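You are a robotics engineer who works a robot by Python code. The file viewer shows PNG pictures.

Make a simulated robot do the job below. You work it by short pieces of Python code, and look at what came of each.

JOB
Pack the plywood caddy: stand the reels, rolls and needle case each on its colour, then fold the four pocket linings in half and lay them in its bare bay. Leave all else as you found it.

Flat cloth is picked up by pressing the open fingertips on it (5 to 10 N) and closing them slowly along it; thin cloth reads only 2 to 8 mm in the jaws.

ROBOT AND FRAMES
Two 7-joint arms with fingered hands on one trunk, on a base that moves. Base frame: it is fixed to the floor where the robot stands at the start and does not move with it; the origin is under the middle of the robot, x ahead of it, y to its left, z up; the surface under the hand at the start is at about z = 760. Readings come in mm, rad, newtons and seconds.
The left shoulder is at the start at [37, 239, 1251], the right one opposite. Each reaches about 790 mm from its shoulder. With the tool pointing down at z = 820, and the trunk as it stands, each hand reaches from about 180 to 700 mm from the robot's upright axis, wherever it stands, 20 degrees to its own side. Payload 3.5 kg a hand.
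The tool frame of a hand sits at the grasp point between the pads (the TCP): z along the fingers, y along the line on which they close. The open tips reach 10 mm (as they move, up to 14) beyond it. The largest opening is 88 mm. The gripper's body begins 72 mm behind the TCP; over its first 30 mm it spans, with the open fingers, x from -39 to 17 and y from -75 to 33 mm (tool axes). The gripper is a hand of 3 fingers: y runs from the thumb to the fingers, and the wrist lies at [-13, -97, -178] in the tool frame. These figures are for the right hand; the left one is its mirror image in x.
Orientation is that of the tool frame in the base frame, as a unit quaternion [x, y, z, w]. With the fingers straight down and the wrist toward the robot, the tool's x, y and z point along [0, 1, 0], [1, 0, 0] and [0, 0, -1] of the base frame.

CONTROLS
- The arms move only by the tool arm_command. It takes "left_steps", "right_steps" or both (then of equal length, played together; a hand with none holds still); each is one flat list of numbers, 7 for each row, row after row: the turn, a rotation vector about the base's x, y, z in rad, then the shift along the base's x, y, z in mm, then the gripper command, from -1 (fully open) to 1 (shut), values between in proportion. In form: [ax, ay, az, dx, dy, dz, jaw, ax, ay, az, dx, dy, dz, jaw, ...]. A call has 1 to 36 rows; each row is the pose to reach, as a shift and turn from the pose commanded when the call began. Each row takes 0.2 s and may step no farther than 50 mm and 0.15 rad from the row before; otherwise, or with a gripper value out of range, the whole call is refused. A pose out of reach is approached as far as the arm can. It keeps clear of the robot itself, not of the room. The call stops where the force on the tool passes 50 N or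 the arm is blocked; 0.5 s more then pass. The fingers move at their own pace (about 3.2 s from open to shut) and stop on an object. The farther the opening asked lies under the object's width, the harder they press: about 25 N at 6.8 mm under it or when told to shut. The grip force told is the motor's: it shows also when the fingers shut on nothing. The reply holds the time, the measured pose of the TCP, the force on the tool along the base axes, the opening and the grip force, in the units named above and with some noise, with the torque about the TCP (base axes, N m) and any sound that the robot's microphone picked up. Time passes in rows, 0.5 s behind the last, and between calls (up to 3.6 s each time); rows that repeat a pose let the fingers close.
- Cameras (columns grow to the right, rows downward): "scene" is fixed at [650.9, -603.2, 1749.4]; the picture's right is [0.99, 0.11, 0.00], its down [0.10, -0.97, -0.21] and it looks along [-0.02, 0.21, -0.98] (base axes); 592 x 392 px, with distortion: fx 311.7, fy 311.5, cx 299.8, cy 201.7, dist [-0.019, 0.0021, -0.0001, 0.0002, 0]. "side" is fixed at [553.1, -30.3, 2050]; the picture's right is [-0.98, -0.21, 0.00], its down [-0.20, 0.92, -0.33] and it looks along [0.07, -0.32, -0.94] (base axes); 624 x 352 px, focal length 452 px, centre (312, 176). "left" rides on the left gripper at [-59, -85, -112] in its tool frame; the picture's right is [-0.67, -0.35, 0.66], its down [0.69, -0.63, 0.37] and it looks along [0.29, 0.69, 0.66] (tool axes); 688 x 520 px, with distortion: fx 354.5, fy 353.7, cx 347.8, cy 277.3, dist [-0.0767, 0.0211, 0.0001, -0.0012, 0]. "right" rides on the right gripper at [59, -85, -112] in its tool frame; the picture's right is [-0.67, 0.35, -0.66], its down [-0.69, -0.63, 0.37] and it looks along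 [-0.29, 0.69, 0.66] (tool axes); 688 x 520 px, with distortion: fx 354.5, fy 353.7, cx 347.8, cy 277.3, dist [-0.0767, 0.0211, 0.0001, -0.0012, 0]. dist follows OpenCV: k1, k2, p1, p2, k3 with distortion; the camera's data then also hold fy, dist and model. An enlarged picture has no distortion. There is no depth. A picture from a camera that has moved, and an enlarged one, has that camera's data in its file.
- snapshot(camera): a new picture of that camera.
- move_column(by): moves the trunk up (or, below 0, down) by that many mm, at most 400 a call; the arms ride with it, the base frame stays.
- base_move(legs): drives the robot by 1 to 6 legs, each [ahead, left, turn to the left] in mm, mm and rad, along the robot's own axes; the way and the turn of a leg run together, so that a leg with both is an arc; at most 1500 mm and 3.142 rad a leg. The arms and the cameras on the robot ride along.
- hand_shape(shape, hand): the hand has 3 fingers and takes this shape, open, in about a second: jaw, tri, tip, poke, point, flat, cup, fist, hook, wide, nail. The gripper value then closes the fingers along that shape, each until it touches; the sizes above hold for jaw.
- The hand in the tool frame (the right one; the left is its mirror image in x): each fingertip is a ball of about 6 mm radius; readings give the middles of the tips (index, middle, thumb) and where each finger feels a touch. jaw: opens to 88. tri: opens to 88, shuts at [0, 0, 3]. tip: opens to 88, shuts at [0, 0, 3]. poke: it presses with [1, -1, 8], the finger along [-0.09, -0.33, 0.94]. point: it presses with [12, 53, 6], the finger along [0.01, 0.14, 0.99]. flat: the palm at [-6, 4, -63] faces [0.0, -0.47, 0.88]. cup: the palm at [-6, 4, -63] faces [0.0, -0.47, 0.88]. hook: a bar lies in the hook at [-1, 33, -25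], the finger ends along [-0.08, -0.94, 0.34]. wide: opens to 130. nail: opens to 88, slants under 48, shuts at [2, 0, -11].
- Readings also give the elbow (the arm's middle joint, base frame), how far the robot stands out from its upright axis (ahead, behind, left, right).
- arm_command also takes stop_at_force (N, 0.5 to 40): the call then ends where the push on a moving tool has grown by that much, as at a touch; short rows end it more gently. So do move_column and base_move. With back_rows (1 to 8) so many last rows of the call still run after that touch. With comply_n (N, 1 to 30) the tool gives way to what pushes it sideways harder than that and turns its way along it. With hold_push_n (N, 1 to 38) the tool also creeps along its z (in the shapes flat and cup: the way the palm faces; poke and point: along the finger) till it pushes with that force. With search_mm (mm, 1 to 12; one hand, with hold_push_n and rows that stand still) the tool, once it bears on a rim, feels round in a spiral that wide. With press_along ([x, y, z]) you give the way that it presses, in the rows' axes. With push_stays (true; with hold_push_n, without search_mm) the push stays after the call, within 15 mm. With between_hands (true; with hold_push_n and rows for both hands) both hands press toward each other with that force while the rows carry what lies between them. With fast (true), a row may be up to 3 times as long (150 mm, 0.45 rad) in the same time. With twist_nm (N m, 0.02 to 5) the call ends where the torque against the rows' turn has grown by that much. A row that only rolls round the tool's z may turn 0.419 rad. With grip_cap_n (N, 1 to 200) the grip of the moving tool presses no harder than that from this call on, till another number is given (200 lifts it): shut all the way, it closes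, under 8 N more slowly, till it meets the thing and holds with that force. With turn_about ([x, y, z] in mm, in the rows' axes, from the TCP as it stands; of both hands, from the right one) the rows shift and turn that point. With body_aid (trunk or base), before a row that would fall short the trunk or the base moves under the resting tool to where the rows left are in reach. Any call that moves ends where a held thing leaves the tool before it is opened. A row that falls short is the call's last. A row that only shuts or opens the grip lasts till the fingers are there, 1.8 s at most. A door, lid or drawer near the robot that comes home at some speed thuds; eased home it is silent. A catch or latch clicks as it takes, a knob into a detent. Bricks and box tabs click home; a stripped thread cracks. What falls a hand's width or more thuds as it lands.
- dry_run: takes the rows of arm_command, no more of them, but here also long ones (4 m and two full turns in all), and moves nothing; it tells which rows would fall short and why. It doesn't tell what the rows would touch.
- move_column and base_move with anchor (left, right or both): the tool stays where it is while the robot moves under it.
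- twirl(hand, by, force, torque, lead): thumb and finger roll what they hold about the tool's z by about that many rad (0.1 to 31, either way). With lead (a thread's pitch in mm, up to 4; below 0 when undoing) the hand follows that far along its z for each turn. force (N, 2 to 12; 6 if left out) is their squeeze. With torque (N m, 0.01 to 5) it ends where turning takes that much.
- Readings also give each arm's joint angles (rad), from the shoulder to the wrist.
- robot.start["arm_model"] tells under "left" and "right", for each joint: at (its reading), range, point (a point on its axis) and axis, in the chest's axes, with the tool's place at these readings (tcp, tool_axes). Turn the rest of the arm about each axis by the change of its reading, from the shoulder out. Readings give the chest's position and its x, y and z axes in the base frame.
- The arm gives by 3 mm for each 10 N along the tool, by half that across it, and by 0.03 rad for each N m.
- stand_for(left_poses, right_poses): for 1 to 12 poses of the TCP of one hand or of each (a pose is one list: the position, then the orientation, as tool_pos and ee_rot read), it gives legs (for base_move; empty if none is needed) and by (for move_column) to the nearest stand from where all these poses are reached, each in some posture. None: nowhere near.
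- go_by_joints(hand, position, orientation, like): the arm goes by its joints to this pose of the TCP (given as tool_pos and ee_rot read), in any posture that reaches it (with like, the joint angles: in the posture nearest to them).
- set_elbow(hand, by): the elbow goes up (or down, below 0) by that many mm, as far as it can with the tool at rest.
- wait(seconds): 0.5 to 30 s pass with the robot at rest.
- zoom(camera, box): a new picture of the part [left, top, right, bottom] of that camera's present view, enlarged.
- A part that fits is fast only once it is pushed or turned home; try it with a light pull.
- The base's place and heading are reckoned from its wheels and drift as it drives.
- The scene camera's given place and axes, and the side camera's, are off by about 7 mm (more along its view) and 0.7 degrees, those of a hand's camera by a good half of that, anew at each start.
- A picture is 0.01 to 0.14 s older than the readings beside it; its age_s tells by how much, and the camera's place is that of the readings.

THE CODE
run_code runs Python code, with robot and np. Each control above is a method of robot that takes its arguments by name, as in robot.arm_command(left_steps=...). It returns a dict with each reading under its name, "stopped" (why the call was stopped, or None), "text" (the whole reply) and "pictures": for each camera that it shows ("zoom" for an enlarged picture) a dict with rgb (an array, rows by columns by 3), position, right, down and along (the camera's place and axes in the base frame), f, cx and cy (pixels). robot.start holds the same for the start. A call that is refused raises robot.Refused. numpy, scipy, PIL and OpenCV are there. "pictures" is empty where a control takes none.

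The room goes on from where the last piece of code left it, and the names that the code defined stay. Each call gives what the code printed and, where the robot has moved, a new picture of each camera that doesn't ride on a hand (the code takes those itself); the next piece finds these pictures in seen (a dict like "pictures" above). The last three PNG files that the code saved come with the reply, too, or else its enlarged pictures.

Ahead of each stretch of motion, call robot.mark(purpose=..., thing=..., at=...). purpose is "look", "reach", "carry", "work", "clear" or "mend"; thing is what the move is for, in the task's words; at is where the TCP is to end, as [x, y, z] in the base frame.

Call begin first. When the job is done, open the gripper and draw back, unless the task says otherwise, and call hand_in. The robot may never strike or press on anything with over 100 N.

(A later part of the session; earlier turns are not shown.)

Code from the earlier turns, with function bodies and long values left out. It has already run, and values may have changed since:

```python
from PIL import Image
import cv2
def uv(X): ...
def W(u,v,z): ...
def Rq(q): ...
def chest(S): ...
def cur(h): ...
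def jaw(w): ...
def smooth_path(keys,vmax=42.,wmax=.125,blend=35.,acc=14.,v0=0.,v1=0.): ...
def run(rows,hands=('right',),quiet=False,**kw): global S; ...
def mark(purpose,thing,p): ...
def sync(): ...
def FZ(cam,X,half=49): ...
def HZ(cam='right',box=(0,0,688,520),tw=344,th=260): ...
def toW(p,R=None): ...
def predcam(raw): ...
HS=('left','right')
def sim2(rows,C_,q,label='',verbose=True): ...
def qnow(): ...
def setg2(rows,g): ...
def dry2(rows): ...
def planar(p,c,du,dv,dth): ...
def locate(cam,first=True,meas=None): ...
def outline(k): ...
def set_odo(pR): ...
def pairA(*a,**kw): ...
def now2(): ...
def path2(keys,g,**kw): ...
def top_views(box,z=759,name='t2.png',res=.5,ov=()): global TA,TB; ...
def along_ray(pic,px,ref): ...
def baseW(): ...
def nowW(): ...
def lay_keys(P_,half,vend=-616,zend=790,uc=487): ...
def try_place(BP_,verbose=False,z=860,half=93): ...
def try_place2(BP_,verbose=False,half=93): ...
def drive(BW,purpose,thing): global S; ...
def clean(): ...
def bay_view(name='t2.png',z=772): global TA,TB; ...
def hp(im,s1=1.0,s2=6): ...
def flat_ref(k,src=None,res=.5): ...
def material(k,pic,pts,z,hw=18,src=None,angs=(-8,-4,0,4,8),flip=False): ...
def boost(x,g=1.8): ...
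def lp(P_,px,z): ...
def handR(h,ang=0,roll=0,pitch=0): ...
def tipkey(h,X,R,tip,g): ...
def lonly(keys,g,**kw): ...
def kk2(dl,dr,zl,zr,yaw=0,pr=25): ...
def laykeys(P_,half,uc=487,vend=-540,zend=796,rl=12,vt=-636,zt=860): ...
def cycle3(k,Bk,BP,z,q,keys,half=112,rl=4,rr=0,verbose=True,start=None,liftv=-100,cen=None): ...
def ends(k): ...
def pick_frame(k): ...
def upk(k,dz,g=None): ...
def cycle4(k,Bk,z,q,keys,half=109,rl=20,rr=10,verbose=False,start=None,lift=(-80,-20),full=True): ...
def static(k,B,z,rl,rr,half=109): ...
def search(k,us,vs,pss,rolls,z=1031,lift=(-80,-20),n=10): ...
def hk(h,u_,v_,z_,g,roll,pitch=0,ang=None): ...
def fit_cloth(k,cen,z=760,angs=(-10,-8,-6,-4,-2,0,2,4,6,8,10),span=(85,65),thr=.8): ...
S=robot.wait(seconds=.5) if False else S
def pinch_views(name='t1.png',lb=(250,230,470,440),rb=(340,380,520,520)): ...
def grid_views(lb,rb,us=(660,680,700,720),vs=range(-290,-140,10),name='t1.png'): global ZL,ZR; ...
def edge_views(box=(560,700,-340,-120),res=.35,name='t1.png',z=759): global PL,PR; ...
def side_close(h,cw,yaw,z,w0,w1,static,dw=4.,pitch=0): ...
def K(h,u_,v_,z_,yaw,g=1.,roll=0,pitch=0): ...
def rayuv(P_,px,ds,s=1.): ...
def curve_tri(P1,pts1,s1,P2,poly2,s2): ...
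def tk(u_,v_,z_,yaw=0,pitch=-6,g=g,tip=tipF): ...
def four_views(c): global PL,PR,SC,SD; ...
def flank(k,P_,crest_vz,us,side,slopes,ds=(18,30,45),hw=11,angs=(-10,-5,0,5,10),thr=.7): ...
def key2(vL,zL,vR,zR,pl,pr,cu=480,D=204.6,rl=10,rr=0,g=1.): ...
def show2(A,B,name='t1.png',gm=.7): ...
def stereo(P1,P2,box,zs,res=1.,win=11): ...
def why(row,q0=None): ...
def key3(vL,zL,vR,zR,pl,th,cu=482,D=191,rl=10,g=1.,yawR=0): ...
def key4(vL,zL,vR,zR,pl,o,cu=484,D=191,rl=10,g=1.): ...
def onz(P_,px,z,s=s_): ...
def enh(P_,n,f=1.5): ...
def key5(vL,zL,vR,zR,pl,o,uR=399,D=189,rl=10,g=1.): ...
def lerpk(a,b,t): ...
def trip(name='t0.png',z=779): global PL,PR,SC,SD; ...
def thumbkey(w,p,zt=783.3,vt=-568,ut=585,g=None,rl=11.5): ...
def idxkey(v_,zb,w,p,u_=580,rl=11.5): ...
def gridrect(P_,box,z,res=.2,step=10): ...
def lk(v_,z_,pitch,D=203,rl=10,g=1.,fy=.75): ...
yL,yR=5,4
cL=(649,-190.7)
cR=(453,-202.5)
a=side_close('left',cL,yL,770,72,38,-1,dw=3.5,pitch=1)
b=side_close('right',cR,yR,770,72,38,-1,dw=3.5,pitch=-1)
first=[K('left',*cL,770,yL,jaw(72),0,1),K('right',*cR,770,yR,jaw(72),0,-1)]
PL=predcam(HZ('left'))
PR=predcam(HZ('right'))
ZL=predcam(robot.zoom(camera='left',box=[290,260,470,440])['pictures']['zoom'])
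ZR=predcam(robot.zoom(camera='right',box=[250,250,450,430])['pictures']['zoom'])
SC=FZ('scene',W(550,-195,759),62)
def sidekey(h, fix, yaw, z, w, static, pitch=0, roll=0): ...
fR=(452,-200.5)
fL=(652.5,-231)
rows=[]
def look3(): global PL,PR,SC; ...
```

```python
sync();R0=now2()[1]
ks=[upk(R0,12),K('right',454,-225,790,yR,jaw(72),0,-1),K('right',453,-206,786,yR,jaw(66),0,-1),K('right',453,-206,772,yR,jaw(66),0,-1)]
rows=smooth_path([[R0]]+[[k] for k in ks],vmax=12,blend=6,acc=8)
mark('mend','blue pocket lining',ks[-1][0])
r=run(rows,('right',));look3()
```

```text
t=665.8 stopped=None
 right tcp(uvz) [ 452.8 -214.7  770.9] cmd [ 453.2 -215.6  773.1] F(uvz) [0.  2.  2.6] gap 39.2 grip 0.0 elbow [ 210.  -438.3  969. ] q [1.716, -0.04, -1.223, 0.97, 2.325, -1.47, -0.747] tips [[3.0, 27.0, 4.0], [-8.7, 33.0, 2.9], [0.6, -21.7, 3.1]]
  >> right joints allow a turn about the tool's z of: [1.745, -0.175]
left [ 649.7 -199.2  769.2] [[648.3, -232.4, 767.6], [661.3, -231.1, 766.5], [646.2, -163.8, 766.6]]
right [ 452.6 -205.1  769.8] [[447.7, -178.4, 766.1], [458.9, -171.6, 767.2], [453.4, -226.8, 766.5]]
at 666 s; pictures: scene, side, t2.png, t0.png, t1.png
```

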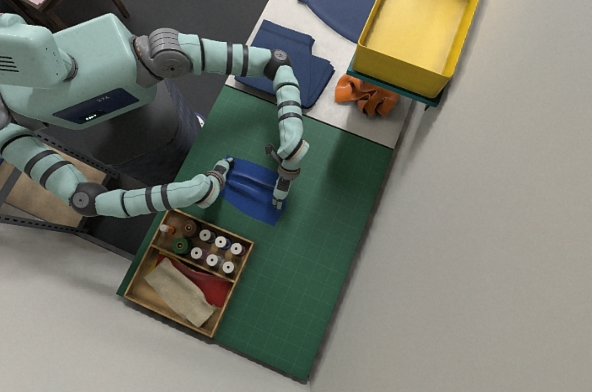

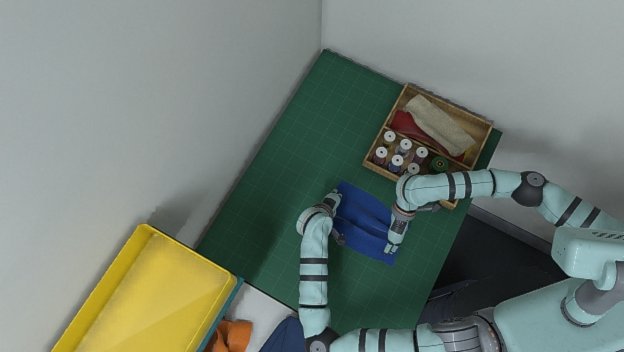

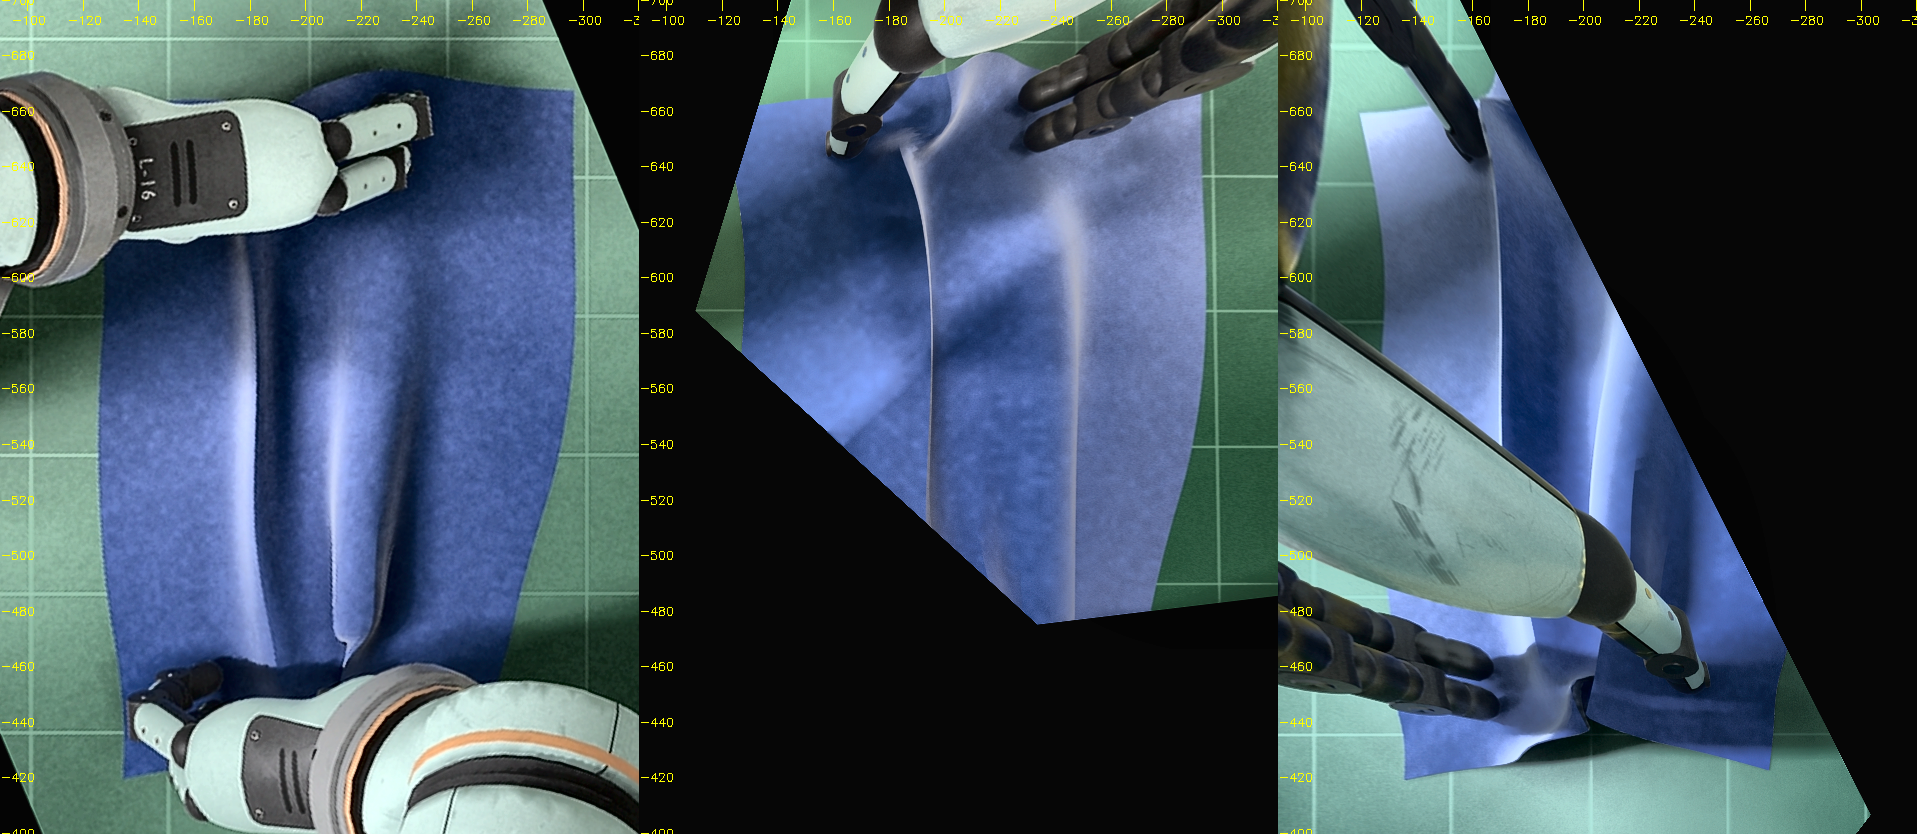

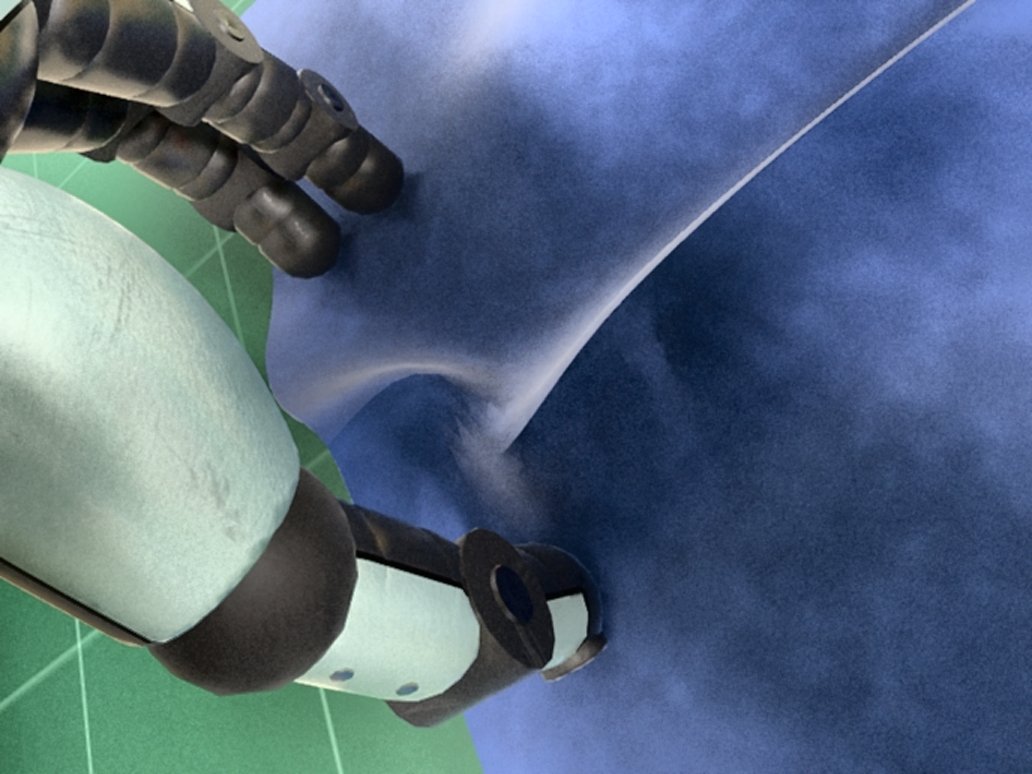

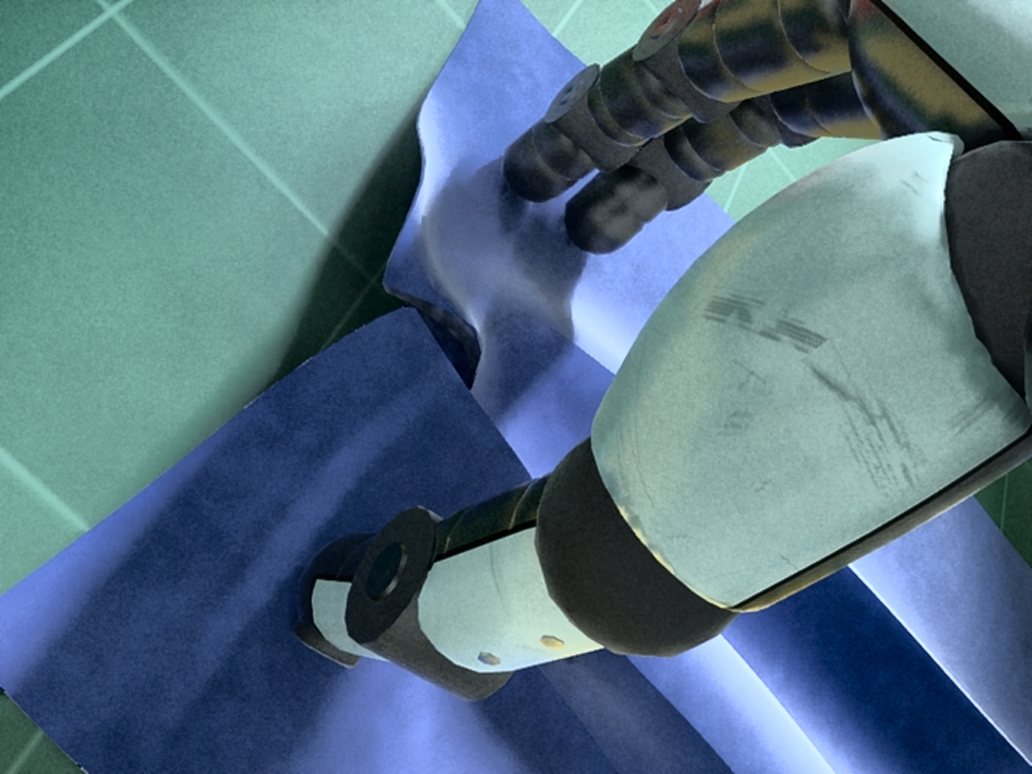

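```python
sync();L0,R0=now2()
S2=robot.wait(seconds=.5);print(S2['right_finger_gap'],S2['right_fingertips'],S2['left_finger_gap'])
for an in(4,-6,-12):
    k0=K('right',453,-206,771,yR,jaw(66),0,5);k1=K('right',449,-140,771,an,jaw(66),0,5)
    rows=[[L0,x[0]] for x in smooth_path([[R0],[k0],[k1]],vmax=10)];q,w=sim2(rows,chest(S),qnow(),'drag');print(dry2(rows))
```

```text
67.2 [[5.0, 39.1, 3.4], [-9.1, 38.8, 3.5], [-0.5, -40.0, 2.6]] 54.2
drag     n 8 cl 53 self 66 mg 0.21 er 0.0 sg 0.65 v 0.03 L [0.48, 1.22, -0.1, 1.75, 1.85, -1.28, -0.07] [508. 132. 918.] R [1.81, -0.19, -1.28, 0.92, 2.25, -1.41, -0.64] [ 228. -388.  982.]
DRY right hand would fall short: row 5, 6, 7, 8 (row 5: the arm would meet the robot's body; short by 10.0 mm and 0.0 rad; no clear posture reaches the last pose from here; it does with the base 71.0 mm ahead and 71.0 to the left; it does with the tool turned by [0.14, -0.227, 0.017] rad about the base axes; with body_aid the robot looks for a place from which the rows are in reach)
left fingertips at the last pose, as now bent (base frame): [[550.0, -423.0, 765.0], [564.0, -426.0, 765.0], [570.0, -358.0, 764.0]]
right fingertips at the last pose, as now bent (base frame): [[395.0, -234.0, 765.0], [408.0, -237.0, 765.0], [380.0, -311.0, 772.0]]
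False
drag     n 8 cl 53 self 72 mg 0.27 er 0.0 sg 0.65 v 0.05 L [0.48, 1.22, -0.1, 1.75, 1.85, -1.28, -0.07] [508. 132. 918.] R [1.81, -0.13, -1.32, 1.04, 2.15, -1.26, -0.45] [ 226. -406.  986.]
DRY right hand would fall short: row 7, 8 (row 7: the arm would meet the robot's body; short by 8.0 mm and 0.017 rad; no clear posture reaches the last pose from here; it does with the base 71.0 mm ahead and 71.0 to the left; it does with the tool turned by [0.244, -0.105, 0.0] rad about the base axes; with body_aid the robot looks for a place from which the rows are in reach)
left fingertips at the last pose, as now bent (base frame): [[550.0, -423.0, 765.0], [564.0, -426.0, 765.0], [570.0, -358.0, 764.0]]
right fingertips at the last pose, as now bent (base frame): [[402.0, -235.0, 765.0], [414.0, -241.0, 765.0], [374.0, -309.0, 772.0]]
False
drag     n 8 cl 53 self 73 mg 0.30 er 0.0 sg 0.65 v 0.06 L [0.48, 1.22, -0.1, 1.75, 1.85, -1.28, -0.07] [508. 132. 918.] R [1.82, -0.1, -1.35, 1.11, 2.09, -1.18, -0.33] [ 225. -414.  990.]
True
at 667 s; pictures: scene, side
```

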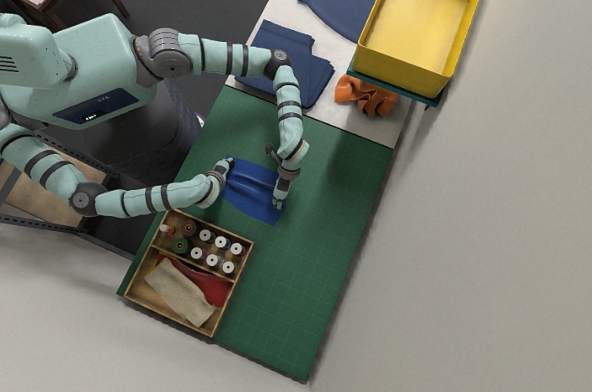

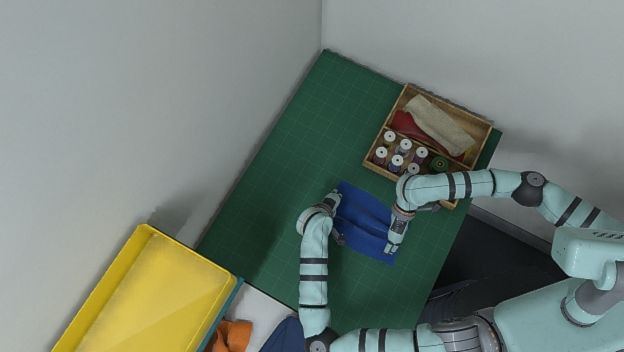

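```python
rows=[[K('right',453,-206,769.5,yR,jaw(67),0,-1)]]*2+[[K('right',453,-206,769.5,yR,jaw(w),0,-1)] for w in(71,75,79,83,88,88)]
rows+=[[K('right',453-1*t,-206+20*t,769.5+4.5*min(1,2.5*t),yR-4*t,jaw(88),0,-1+5*min(1,2.5*t))] for t in(.15,.4,.6,.8,1)]
print(dry2([[L0,x[0]] for x in rows]))
mark('mend','blue pocket lining',rows[-1][0][0])
r=run(rows,('right',),hold_push_n=8,press_along=[0,0,-1]);look3()
```

```text
True
t=675.2 stopped=None
 right tcp(uvz) [ 452.7 -197.6  773.1] cmd [ 452.7 -197.6  773.1] F(uvz) [-1.2 -7.6 10.5] gap 82.6 grip 0.0 elbow [ 215.  -430.5  977. ] q [1.756, -0.061, -1.262, 1.018, 2.236, -1.393, -0.62] tips [[5.2, 49.0, 2.3], [-8.9, 41.2, 4.2], [-0.9, -49.4, 1.5]]
  >> right joints allow a turn about the tool's z of: [1.396, 0.0]
left [ 650.2 -200.2  769.6] [[648.8, -233.3, 768.0], [661.8, -232.1, 766.9], [648.2, -166.0, 766.6]]
right [ 452.  -188.1  772. ] [[446.6, -139.3, 766.9], [460.8, -147.1, 765.5], [453.0, -237.5, 773.3]]
at 676 s; pictures: scene, side, t2.png, t0.png, t1.png
```

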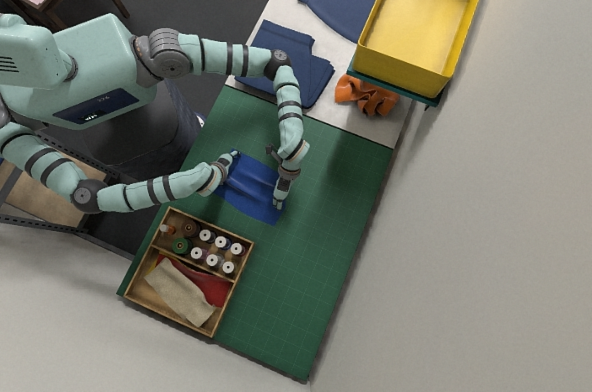

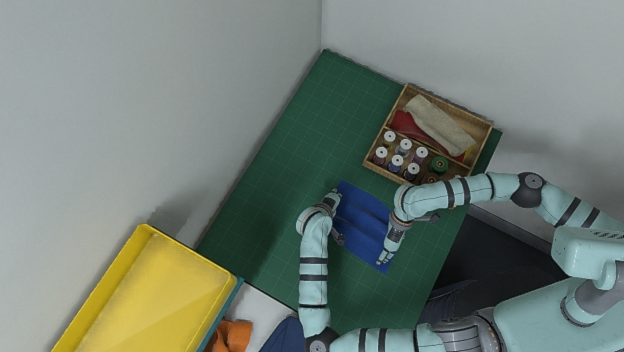

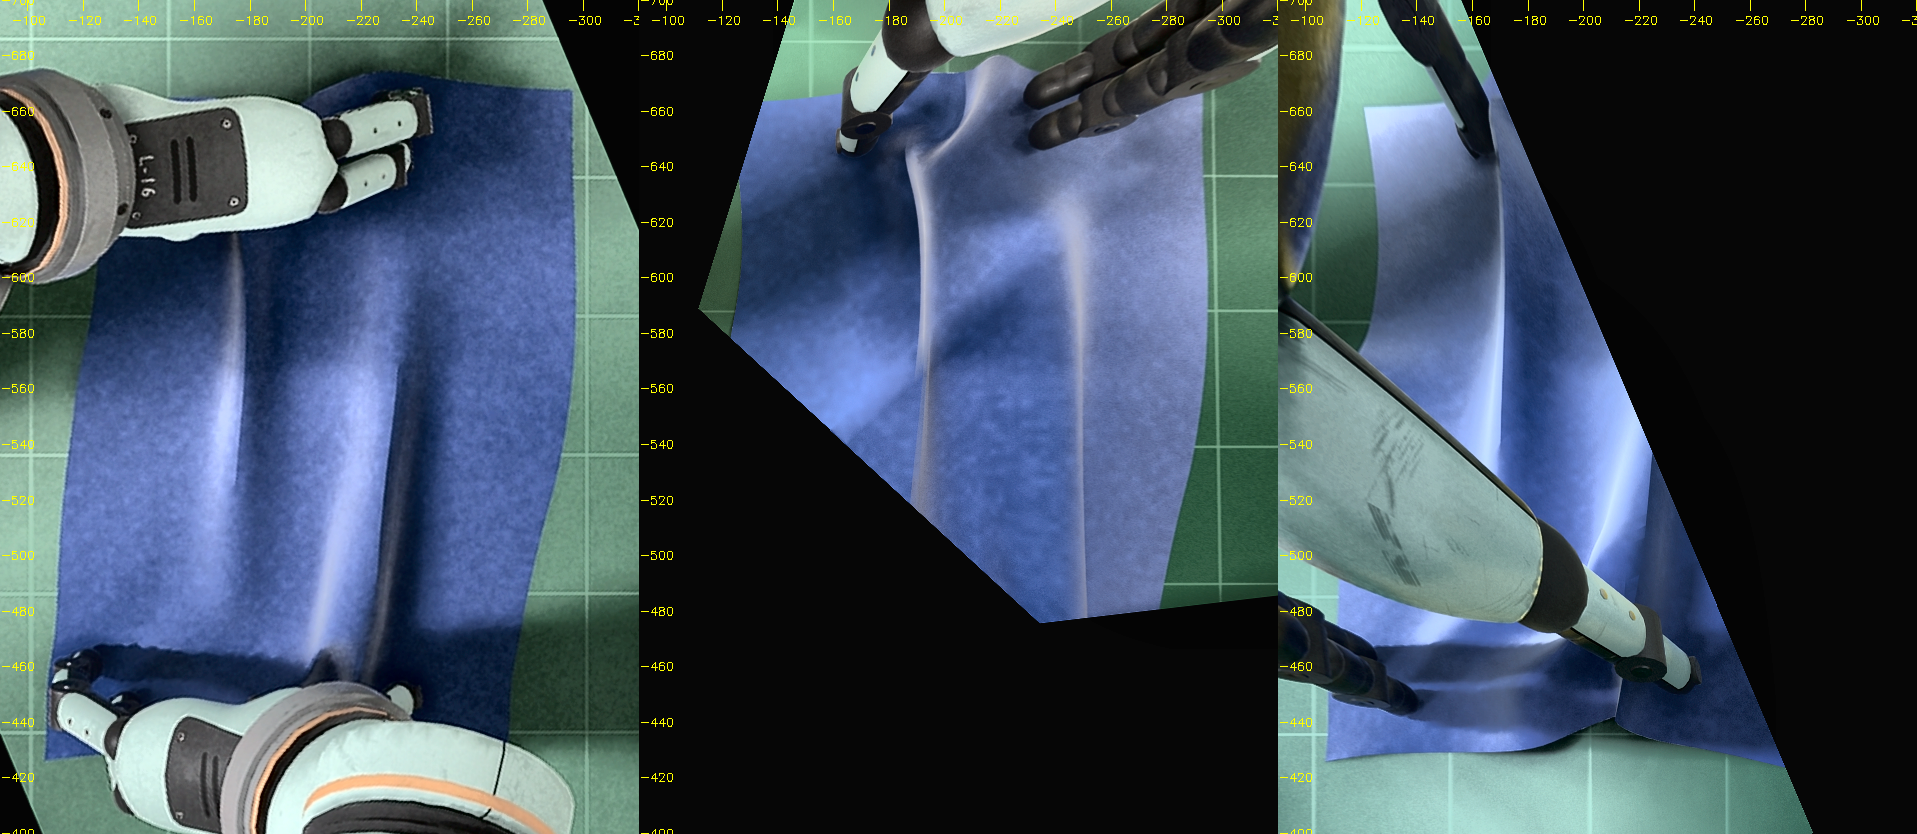

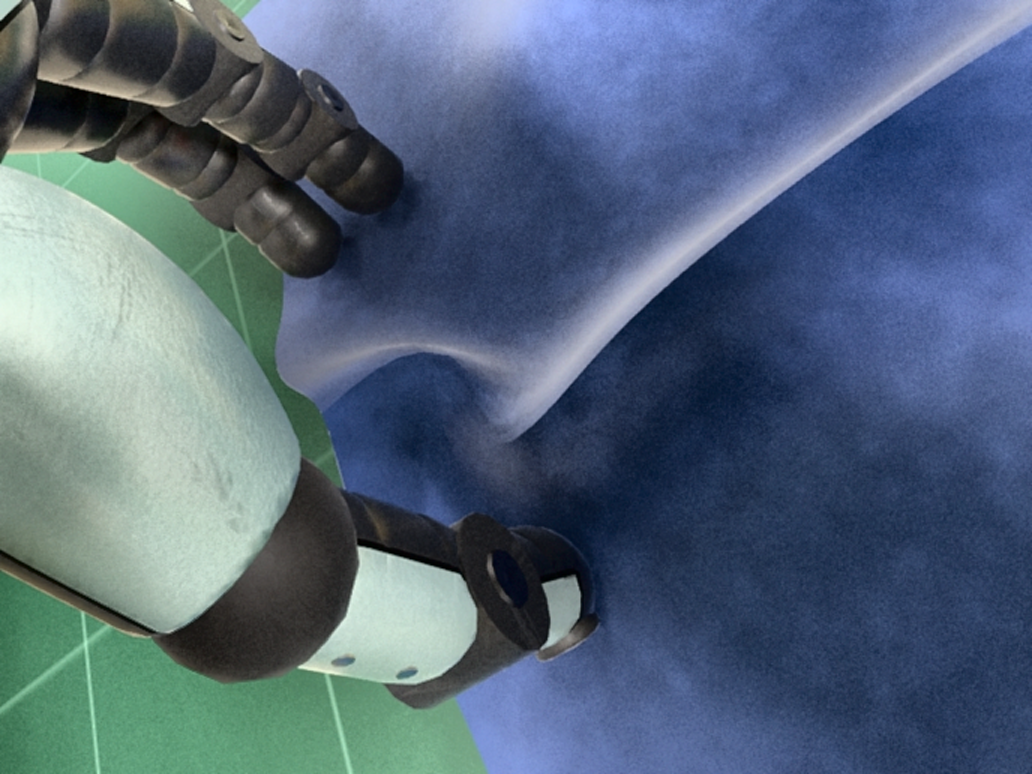

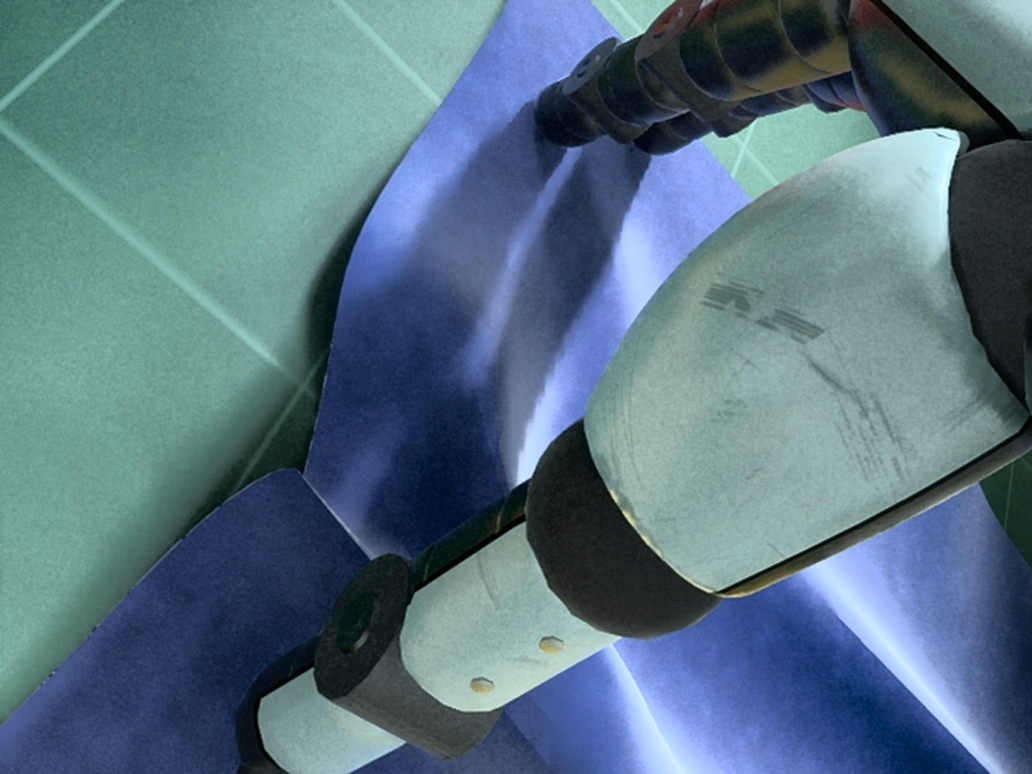

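```python
sync();R0=now2()[1];fR=(452,-178)
ks=[upk(R0,9),sidekey('right',fR,2,783,52,1,3),sidekey('right',fR,2,772,52,1,3)]
rows=smooth_path([[R0]]+[[k] for k in ks],vmax=9,blend=5,acc=7)
rows=[[(x[0][0],x[0][1],jaw(88) if i==0 else jaw(52))] for i,x in enumerate(rows)];rows+=[rows[-1]]*2
mark('work','blue pocket lining',ks[-1][0])
r=run(rows,('right',));print(len(rows))
rows=[[sidekey('right',fR,2,771,52,1,3)]]*2+[[sidekey('right',fR,2,771-(52-w)*.02,w,1,3)] for w in(48,44,40,36,32,28,24)]
r=run(rows,('right',),hold_push_n=6,press_along=[0,0,-1]);look3()
```

```text
t=677.8 stopped=None
 right tcp(uvz) [ 453.9 -217.4  771.7] cmd [ 453.2 -219.5  773.1] F(uvz) [-0.3 -1.2  6.3] gap 52.1 grip 0.1 elbow [ 214.  -441.3  989. ] q [1.792, -0.017, -1.33, 1.007, 2.342, -1.377, -0.709] tips [[5.3, 30.5, 2.8], [-9.4, 31.7, 2.8], [-0.5, -32.2, 3.0]]
  >> left_mean force: [-0.33, -0.96, 6.07]
  >> right_mean force: [0.07, -0.45, 6.18]
  >> right joints allow a turn about the tool's z of: [0.873, -0.175]
8
t=680.1 stopped=None
 right tcp(uvz) [ 453.7 -203.6  768.5] cmd [ 453.7 -203.6  768.5] F(uvz) [ 2.3 -2.4  7.5] gap 15.4 grip 2.1 elbow [ 216.2 -431.2  987. ] q [1.796, -0.052, -1.333, 0.993, 2.323, -1.367, -0.7] tips [[5.3, 7.5, 1.2], [-8.8, 12.2, 1.0], [1.3, -7.3, 1.2]]
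  >> right joints allow a turn about the tool's z of: [1.047, 0.0]
left [ 650.5 -199.6  769.4] [[649.0, -232.7, 767.9], [662.0, -231.5, 766.7], [647.0, -165.3, 765.8]]
right [ 453.1 -194.   767.4] [[447.5, -186.8, 765.7], [461.5, -181.6, 765.6], [452.1, -201.4, 766.7]]
at 680 s; pictures: scene, side, t2.png, t0.png, t1.png
```

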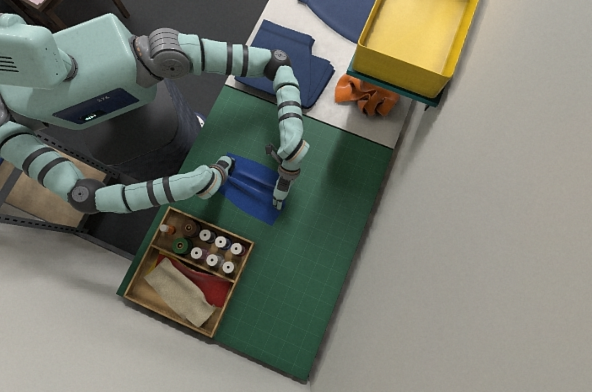

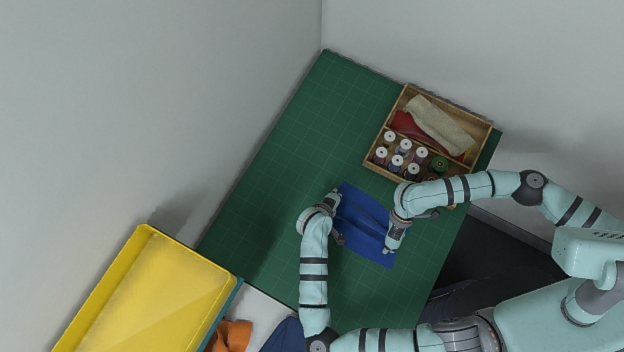

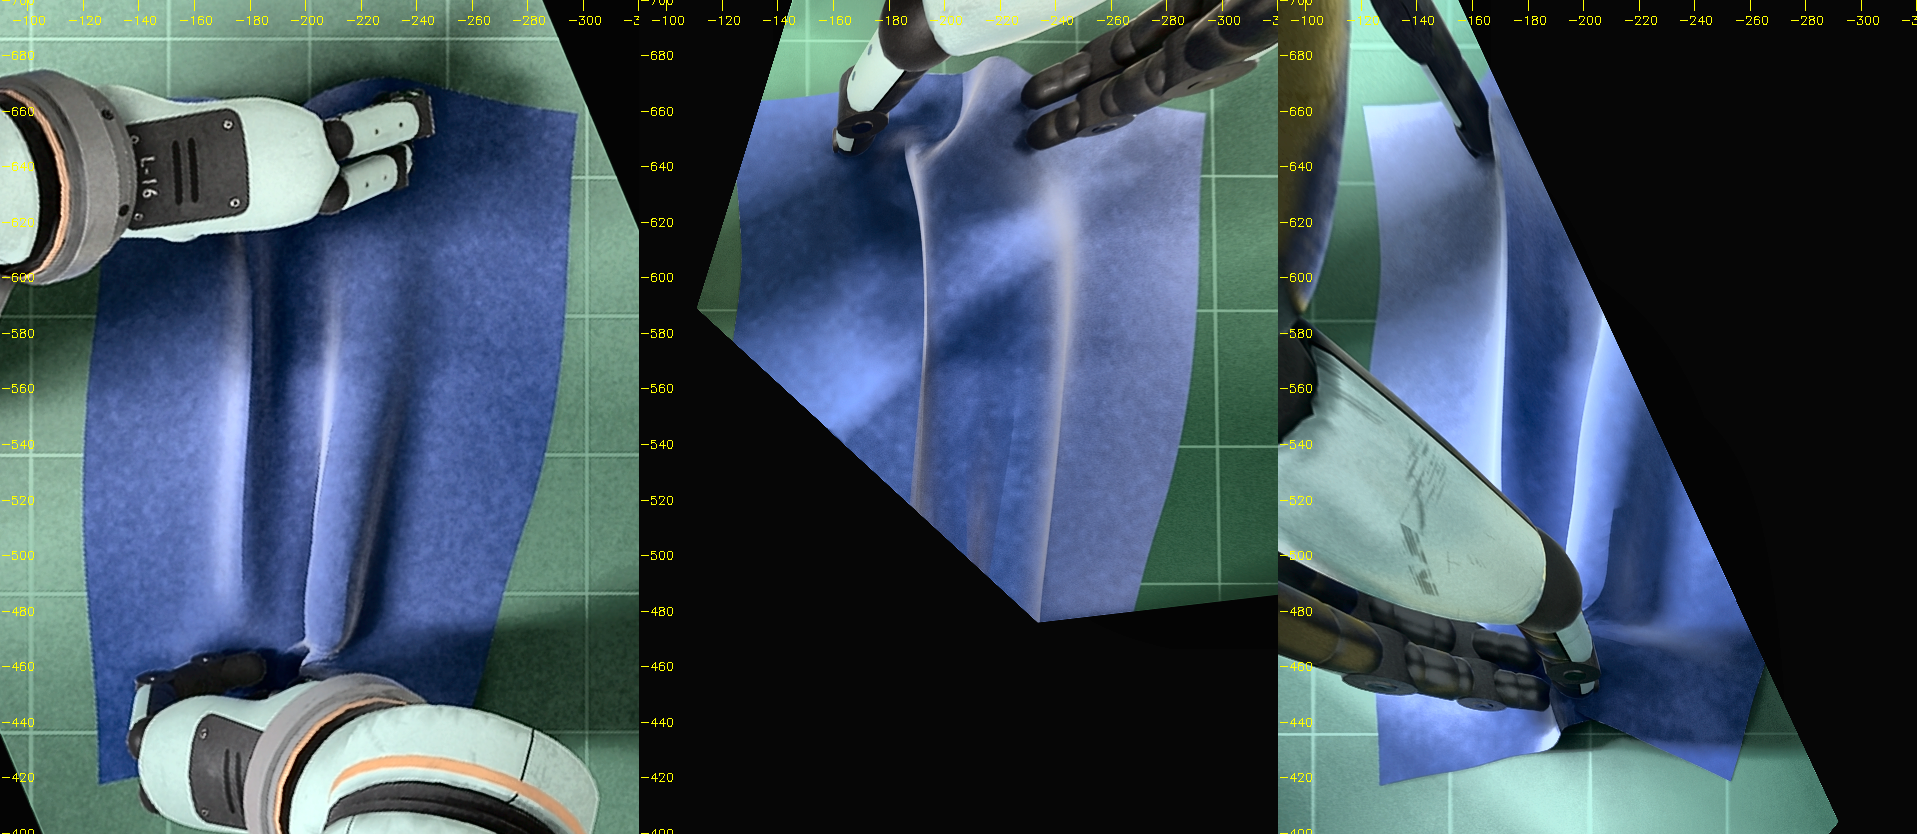

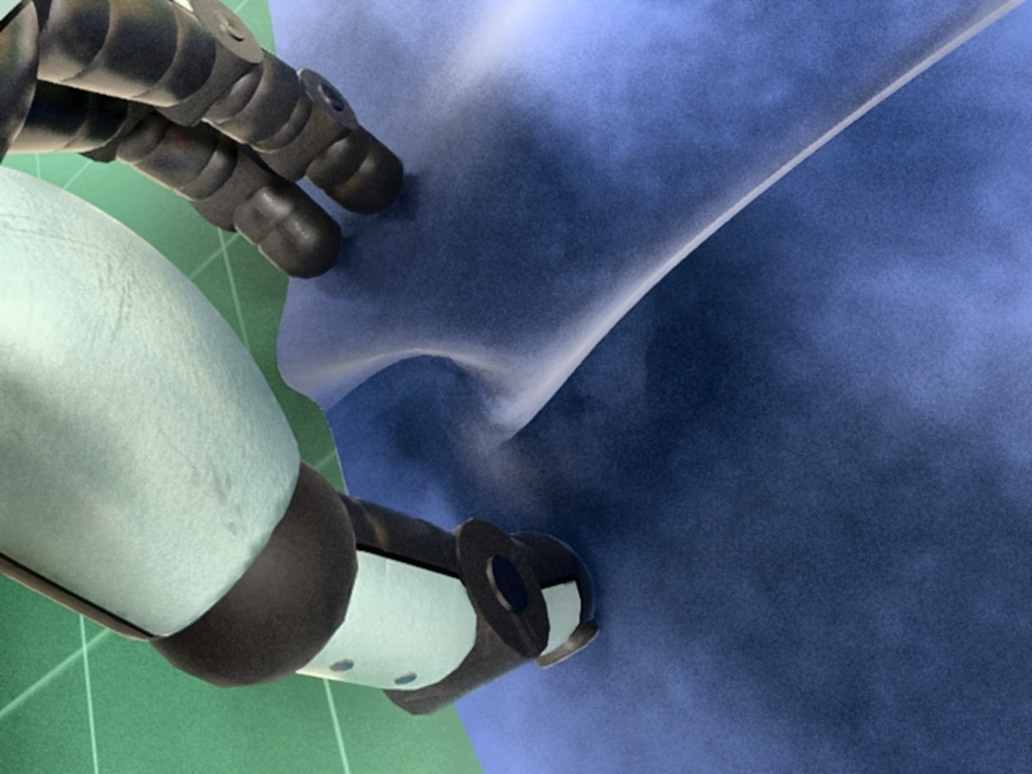

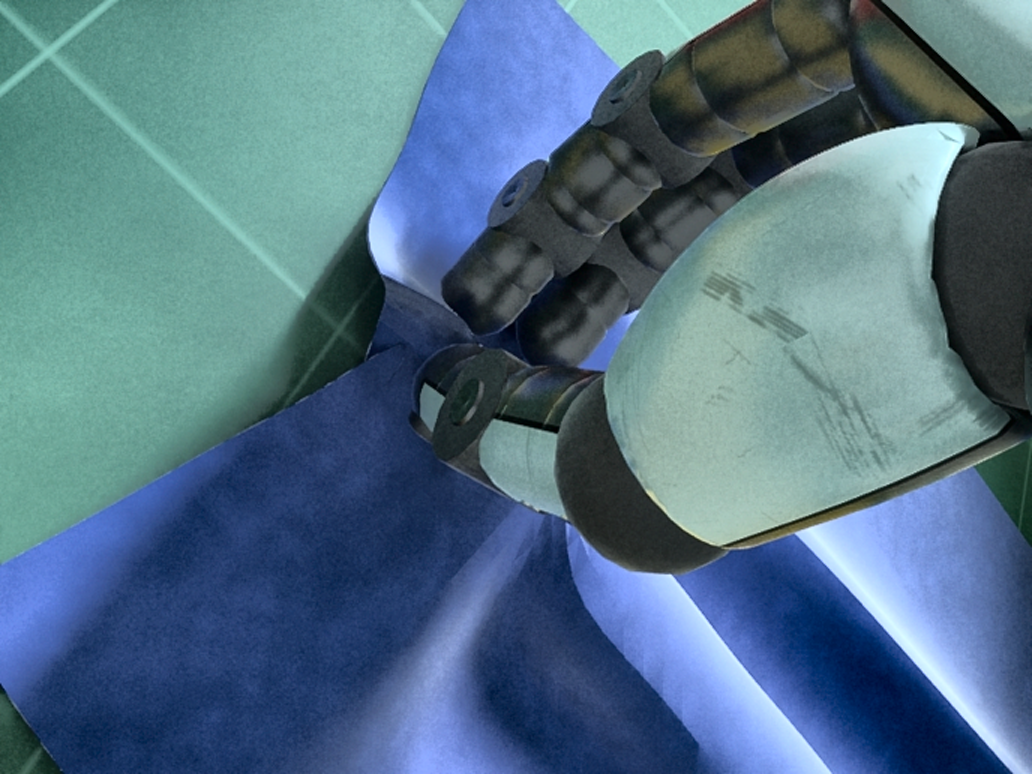

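```python
sync();L0,R0=now2()
def fing(u_,v_,zb,w=22,p=10,yaw=2):
    return tipkey('right',(u_,v_,zb+6),handR('right',yaw,0,p),(-2,(w+12)/2,3),jaw(w))
ks=[upk(R0,14,jaw(22)),fing(452,-236,776),fing(452,-240,762)]
rows=setg2(smooth_path([[R0]]+[[k] for k in ks],vmax=14,blend=6,acc=8),jaw(22))
k0=fing(452,-240,759.5);k1=fing(458,-275,759.5,yaw=6);k2=fing(468,-308,759.5,yaw=10)
rows2=[[k0]]*2+setg2(smooth_path([[k0],[k1],[k2]],vmax=8,acc=4,blend=8),jaw(22))
q,w=sim2([[L0,x[0]] for x in rows+rows2],chest(S),qnow(),'drag');why([L0,k2],q);print(dry2([[L0,x[0]] for x in rows+rows2]))
mark('mend','blue pocket lining',k2[0])
r=run(rows,('right',),quiet=True)
r=run(rows2,('right',),hold_push_n=8,press_along=[0,0,-1]);look3()
```

```text
drag     n20 cl 42 self 90 mg 0.36 er 0.0 sg 0.65 v 0.04 L [0.48, 1.22, -0.1, 1.74, 1.85, -1.28, -0.08] [508. 131. 918.] R [1.8, 0.07, -1.31, 0.83, 2.44, -1.67, -0.94] [ 210. -464.  997.]
left [(4, 1, 53, [508.0, 131.0, 918.0]), (5, 1, 71, [538.0, 82.0, 923.0]), (3, 1, 83, [445.0, 98.0, 943.0]), (11, 0, 93, [658.0, -156.0, 894.0])]
right [(11, 8, 42, [481.0, -365.0, 905.0]), (10, 8, 43, [484.0, -372.0, 915.0]), (12, 7, 55, [418.0, -412.0, 905.0]), (11, 9, 63, [481.0, -365.0, 905.0])]
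True
t=685.0 stopped=None
 right tcp(uvz) [ 465.3 -332.2  773.1] cmd [ 465.3 -332.2  773.1] F(uvz) [-0.7  4.3  8. ] gap 21.7 grip 0.0 elbow [ 207.  -463.2  996. ] q [1.798, 0.065, -1.304, 0.82, 2.45, -1.674, -0.937] tips [[5.8, 19.6, 3.3], [-10.4, 16.2, 3.0], [-0.7, -17.2, 2.4]]
  >> right_touch: [[7.6, 19.8, 9.9], -, -]
  >> right joints allow a turn about the tool's z of: [2.443, -0.175]
left [ 650.3 -198.3  769.2] [[647.6, -222.3, 766.8], [661.8, -221.8, 766.8], [647.8, -168.9, 766.6]]
right [ 468.4 -322.3  772. ] [[459.4, -304.8, 765.5], [476.0, -305.2, 766.4], [472.1, -339.2, 772.5]]
at 685 s; pictures: scene, side, t2.png, t0.png, t1.png
```

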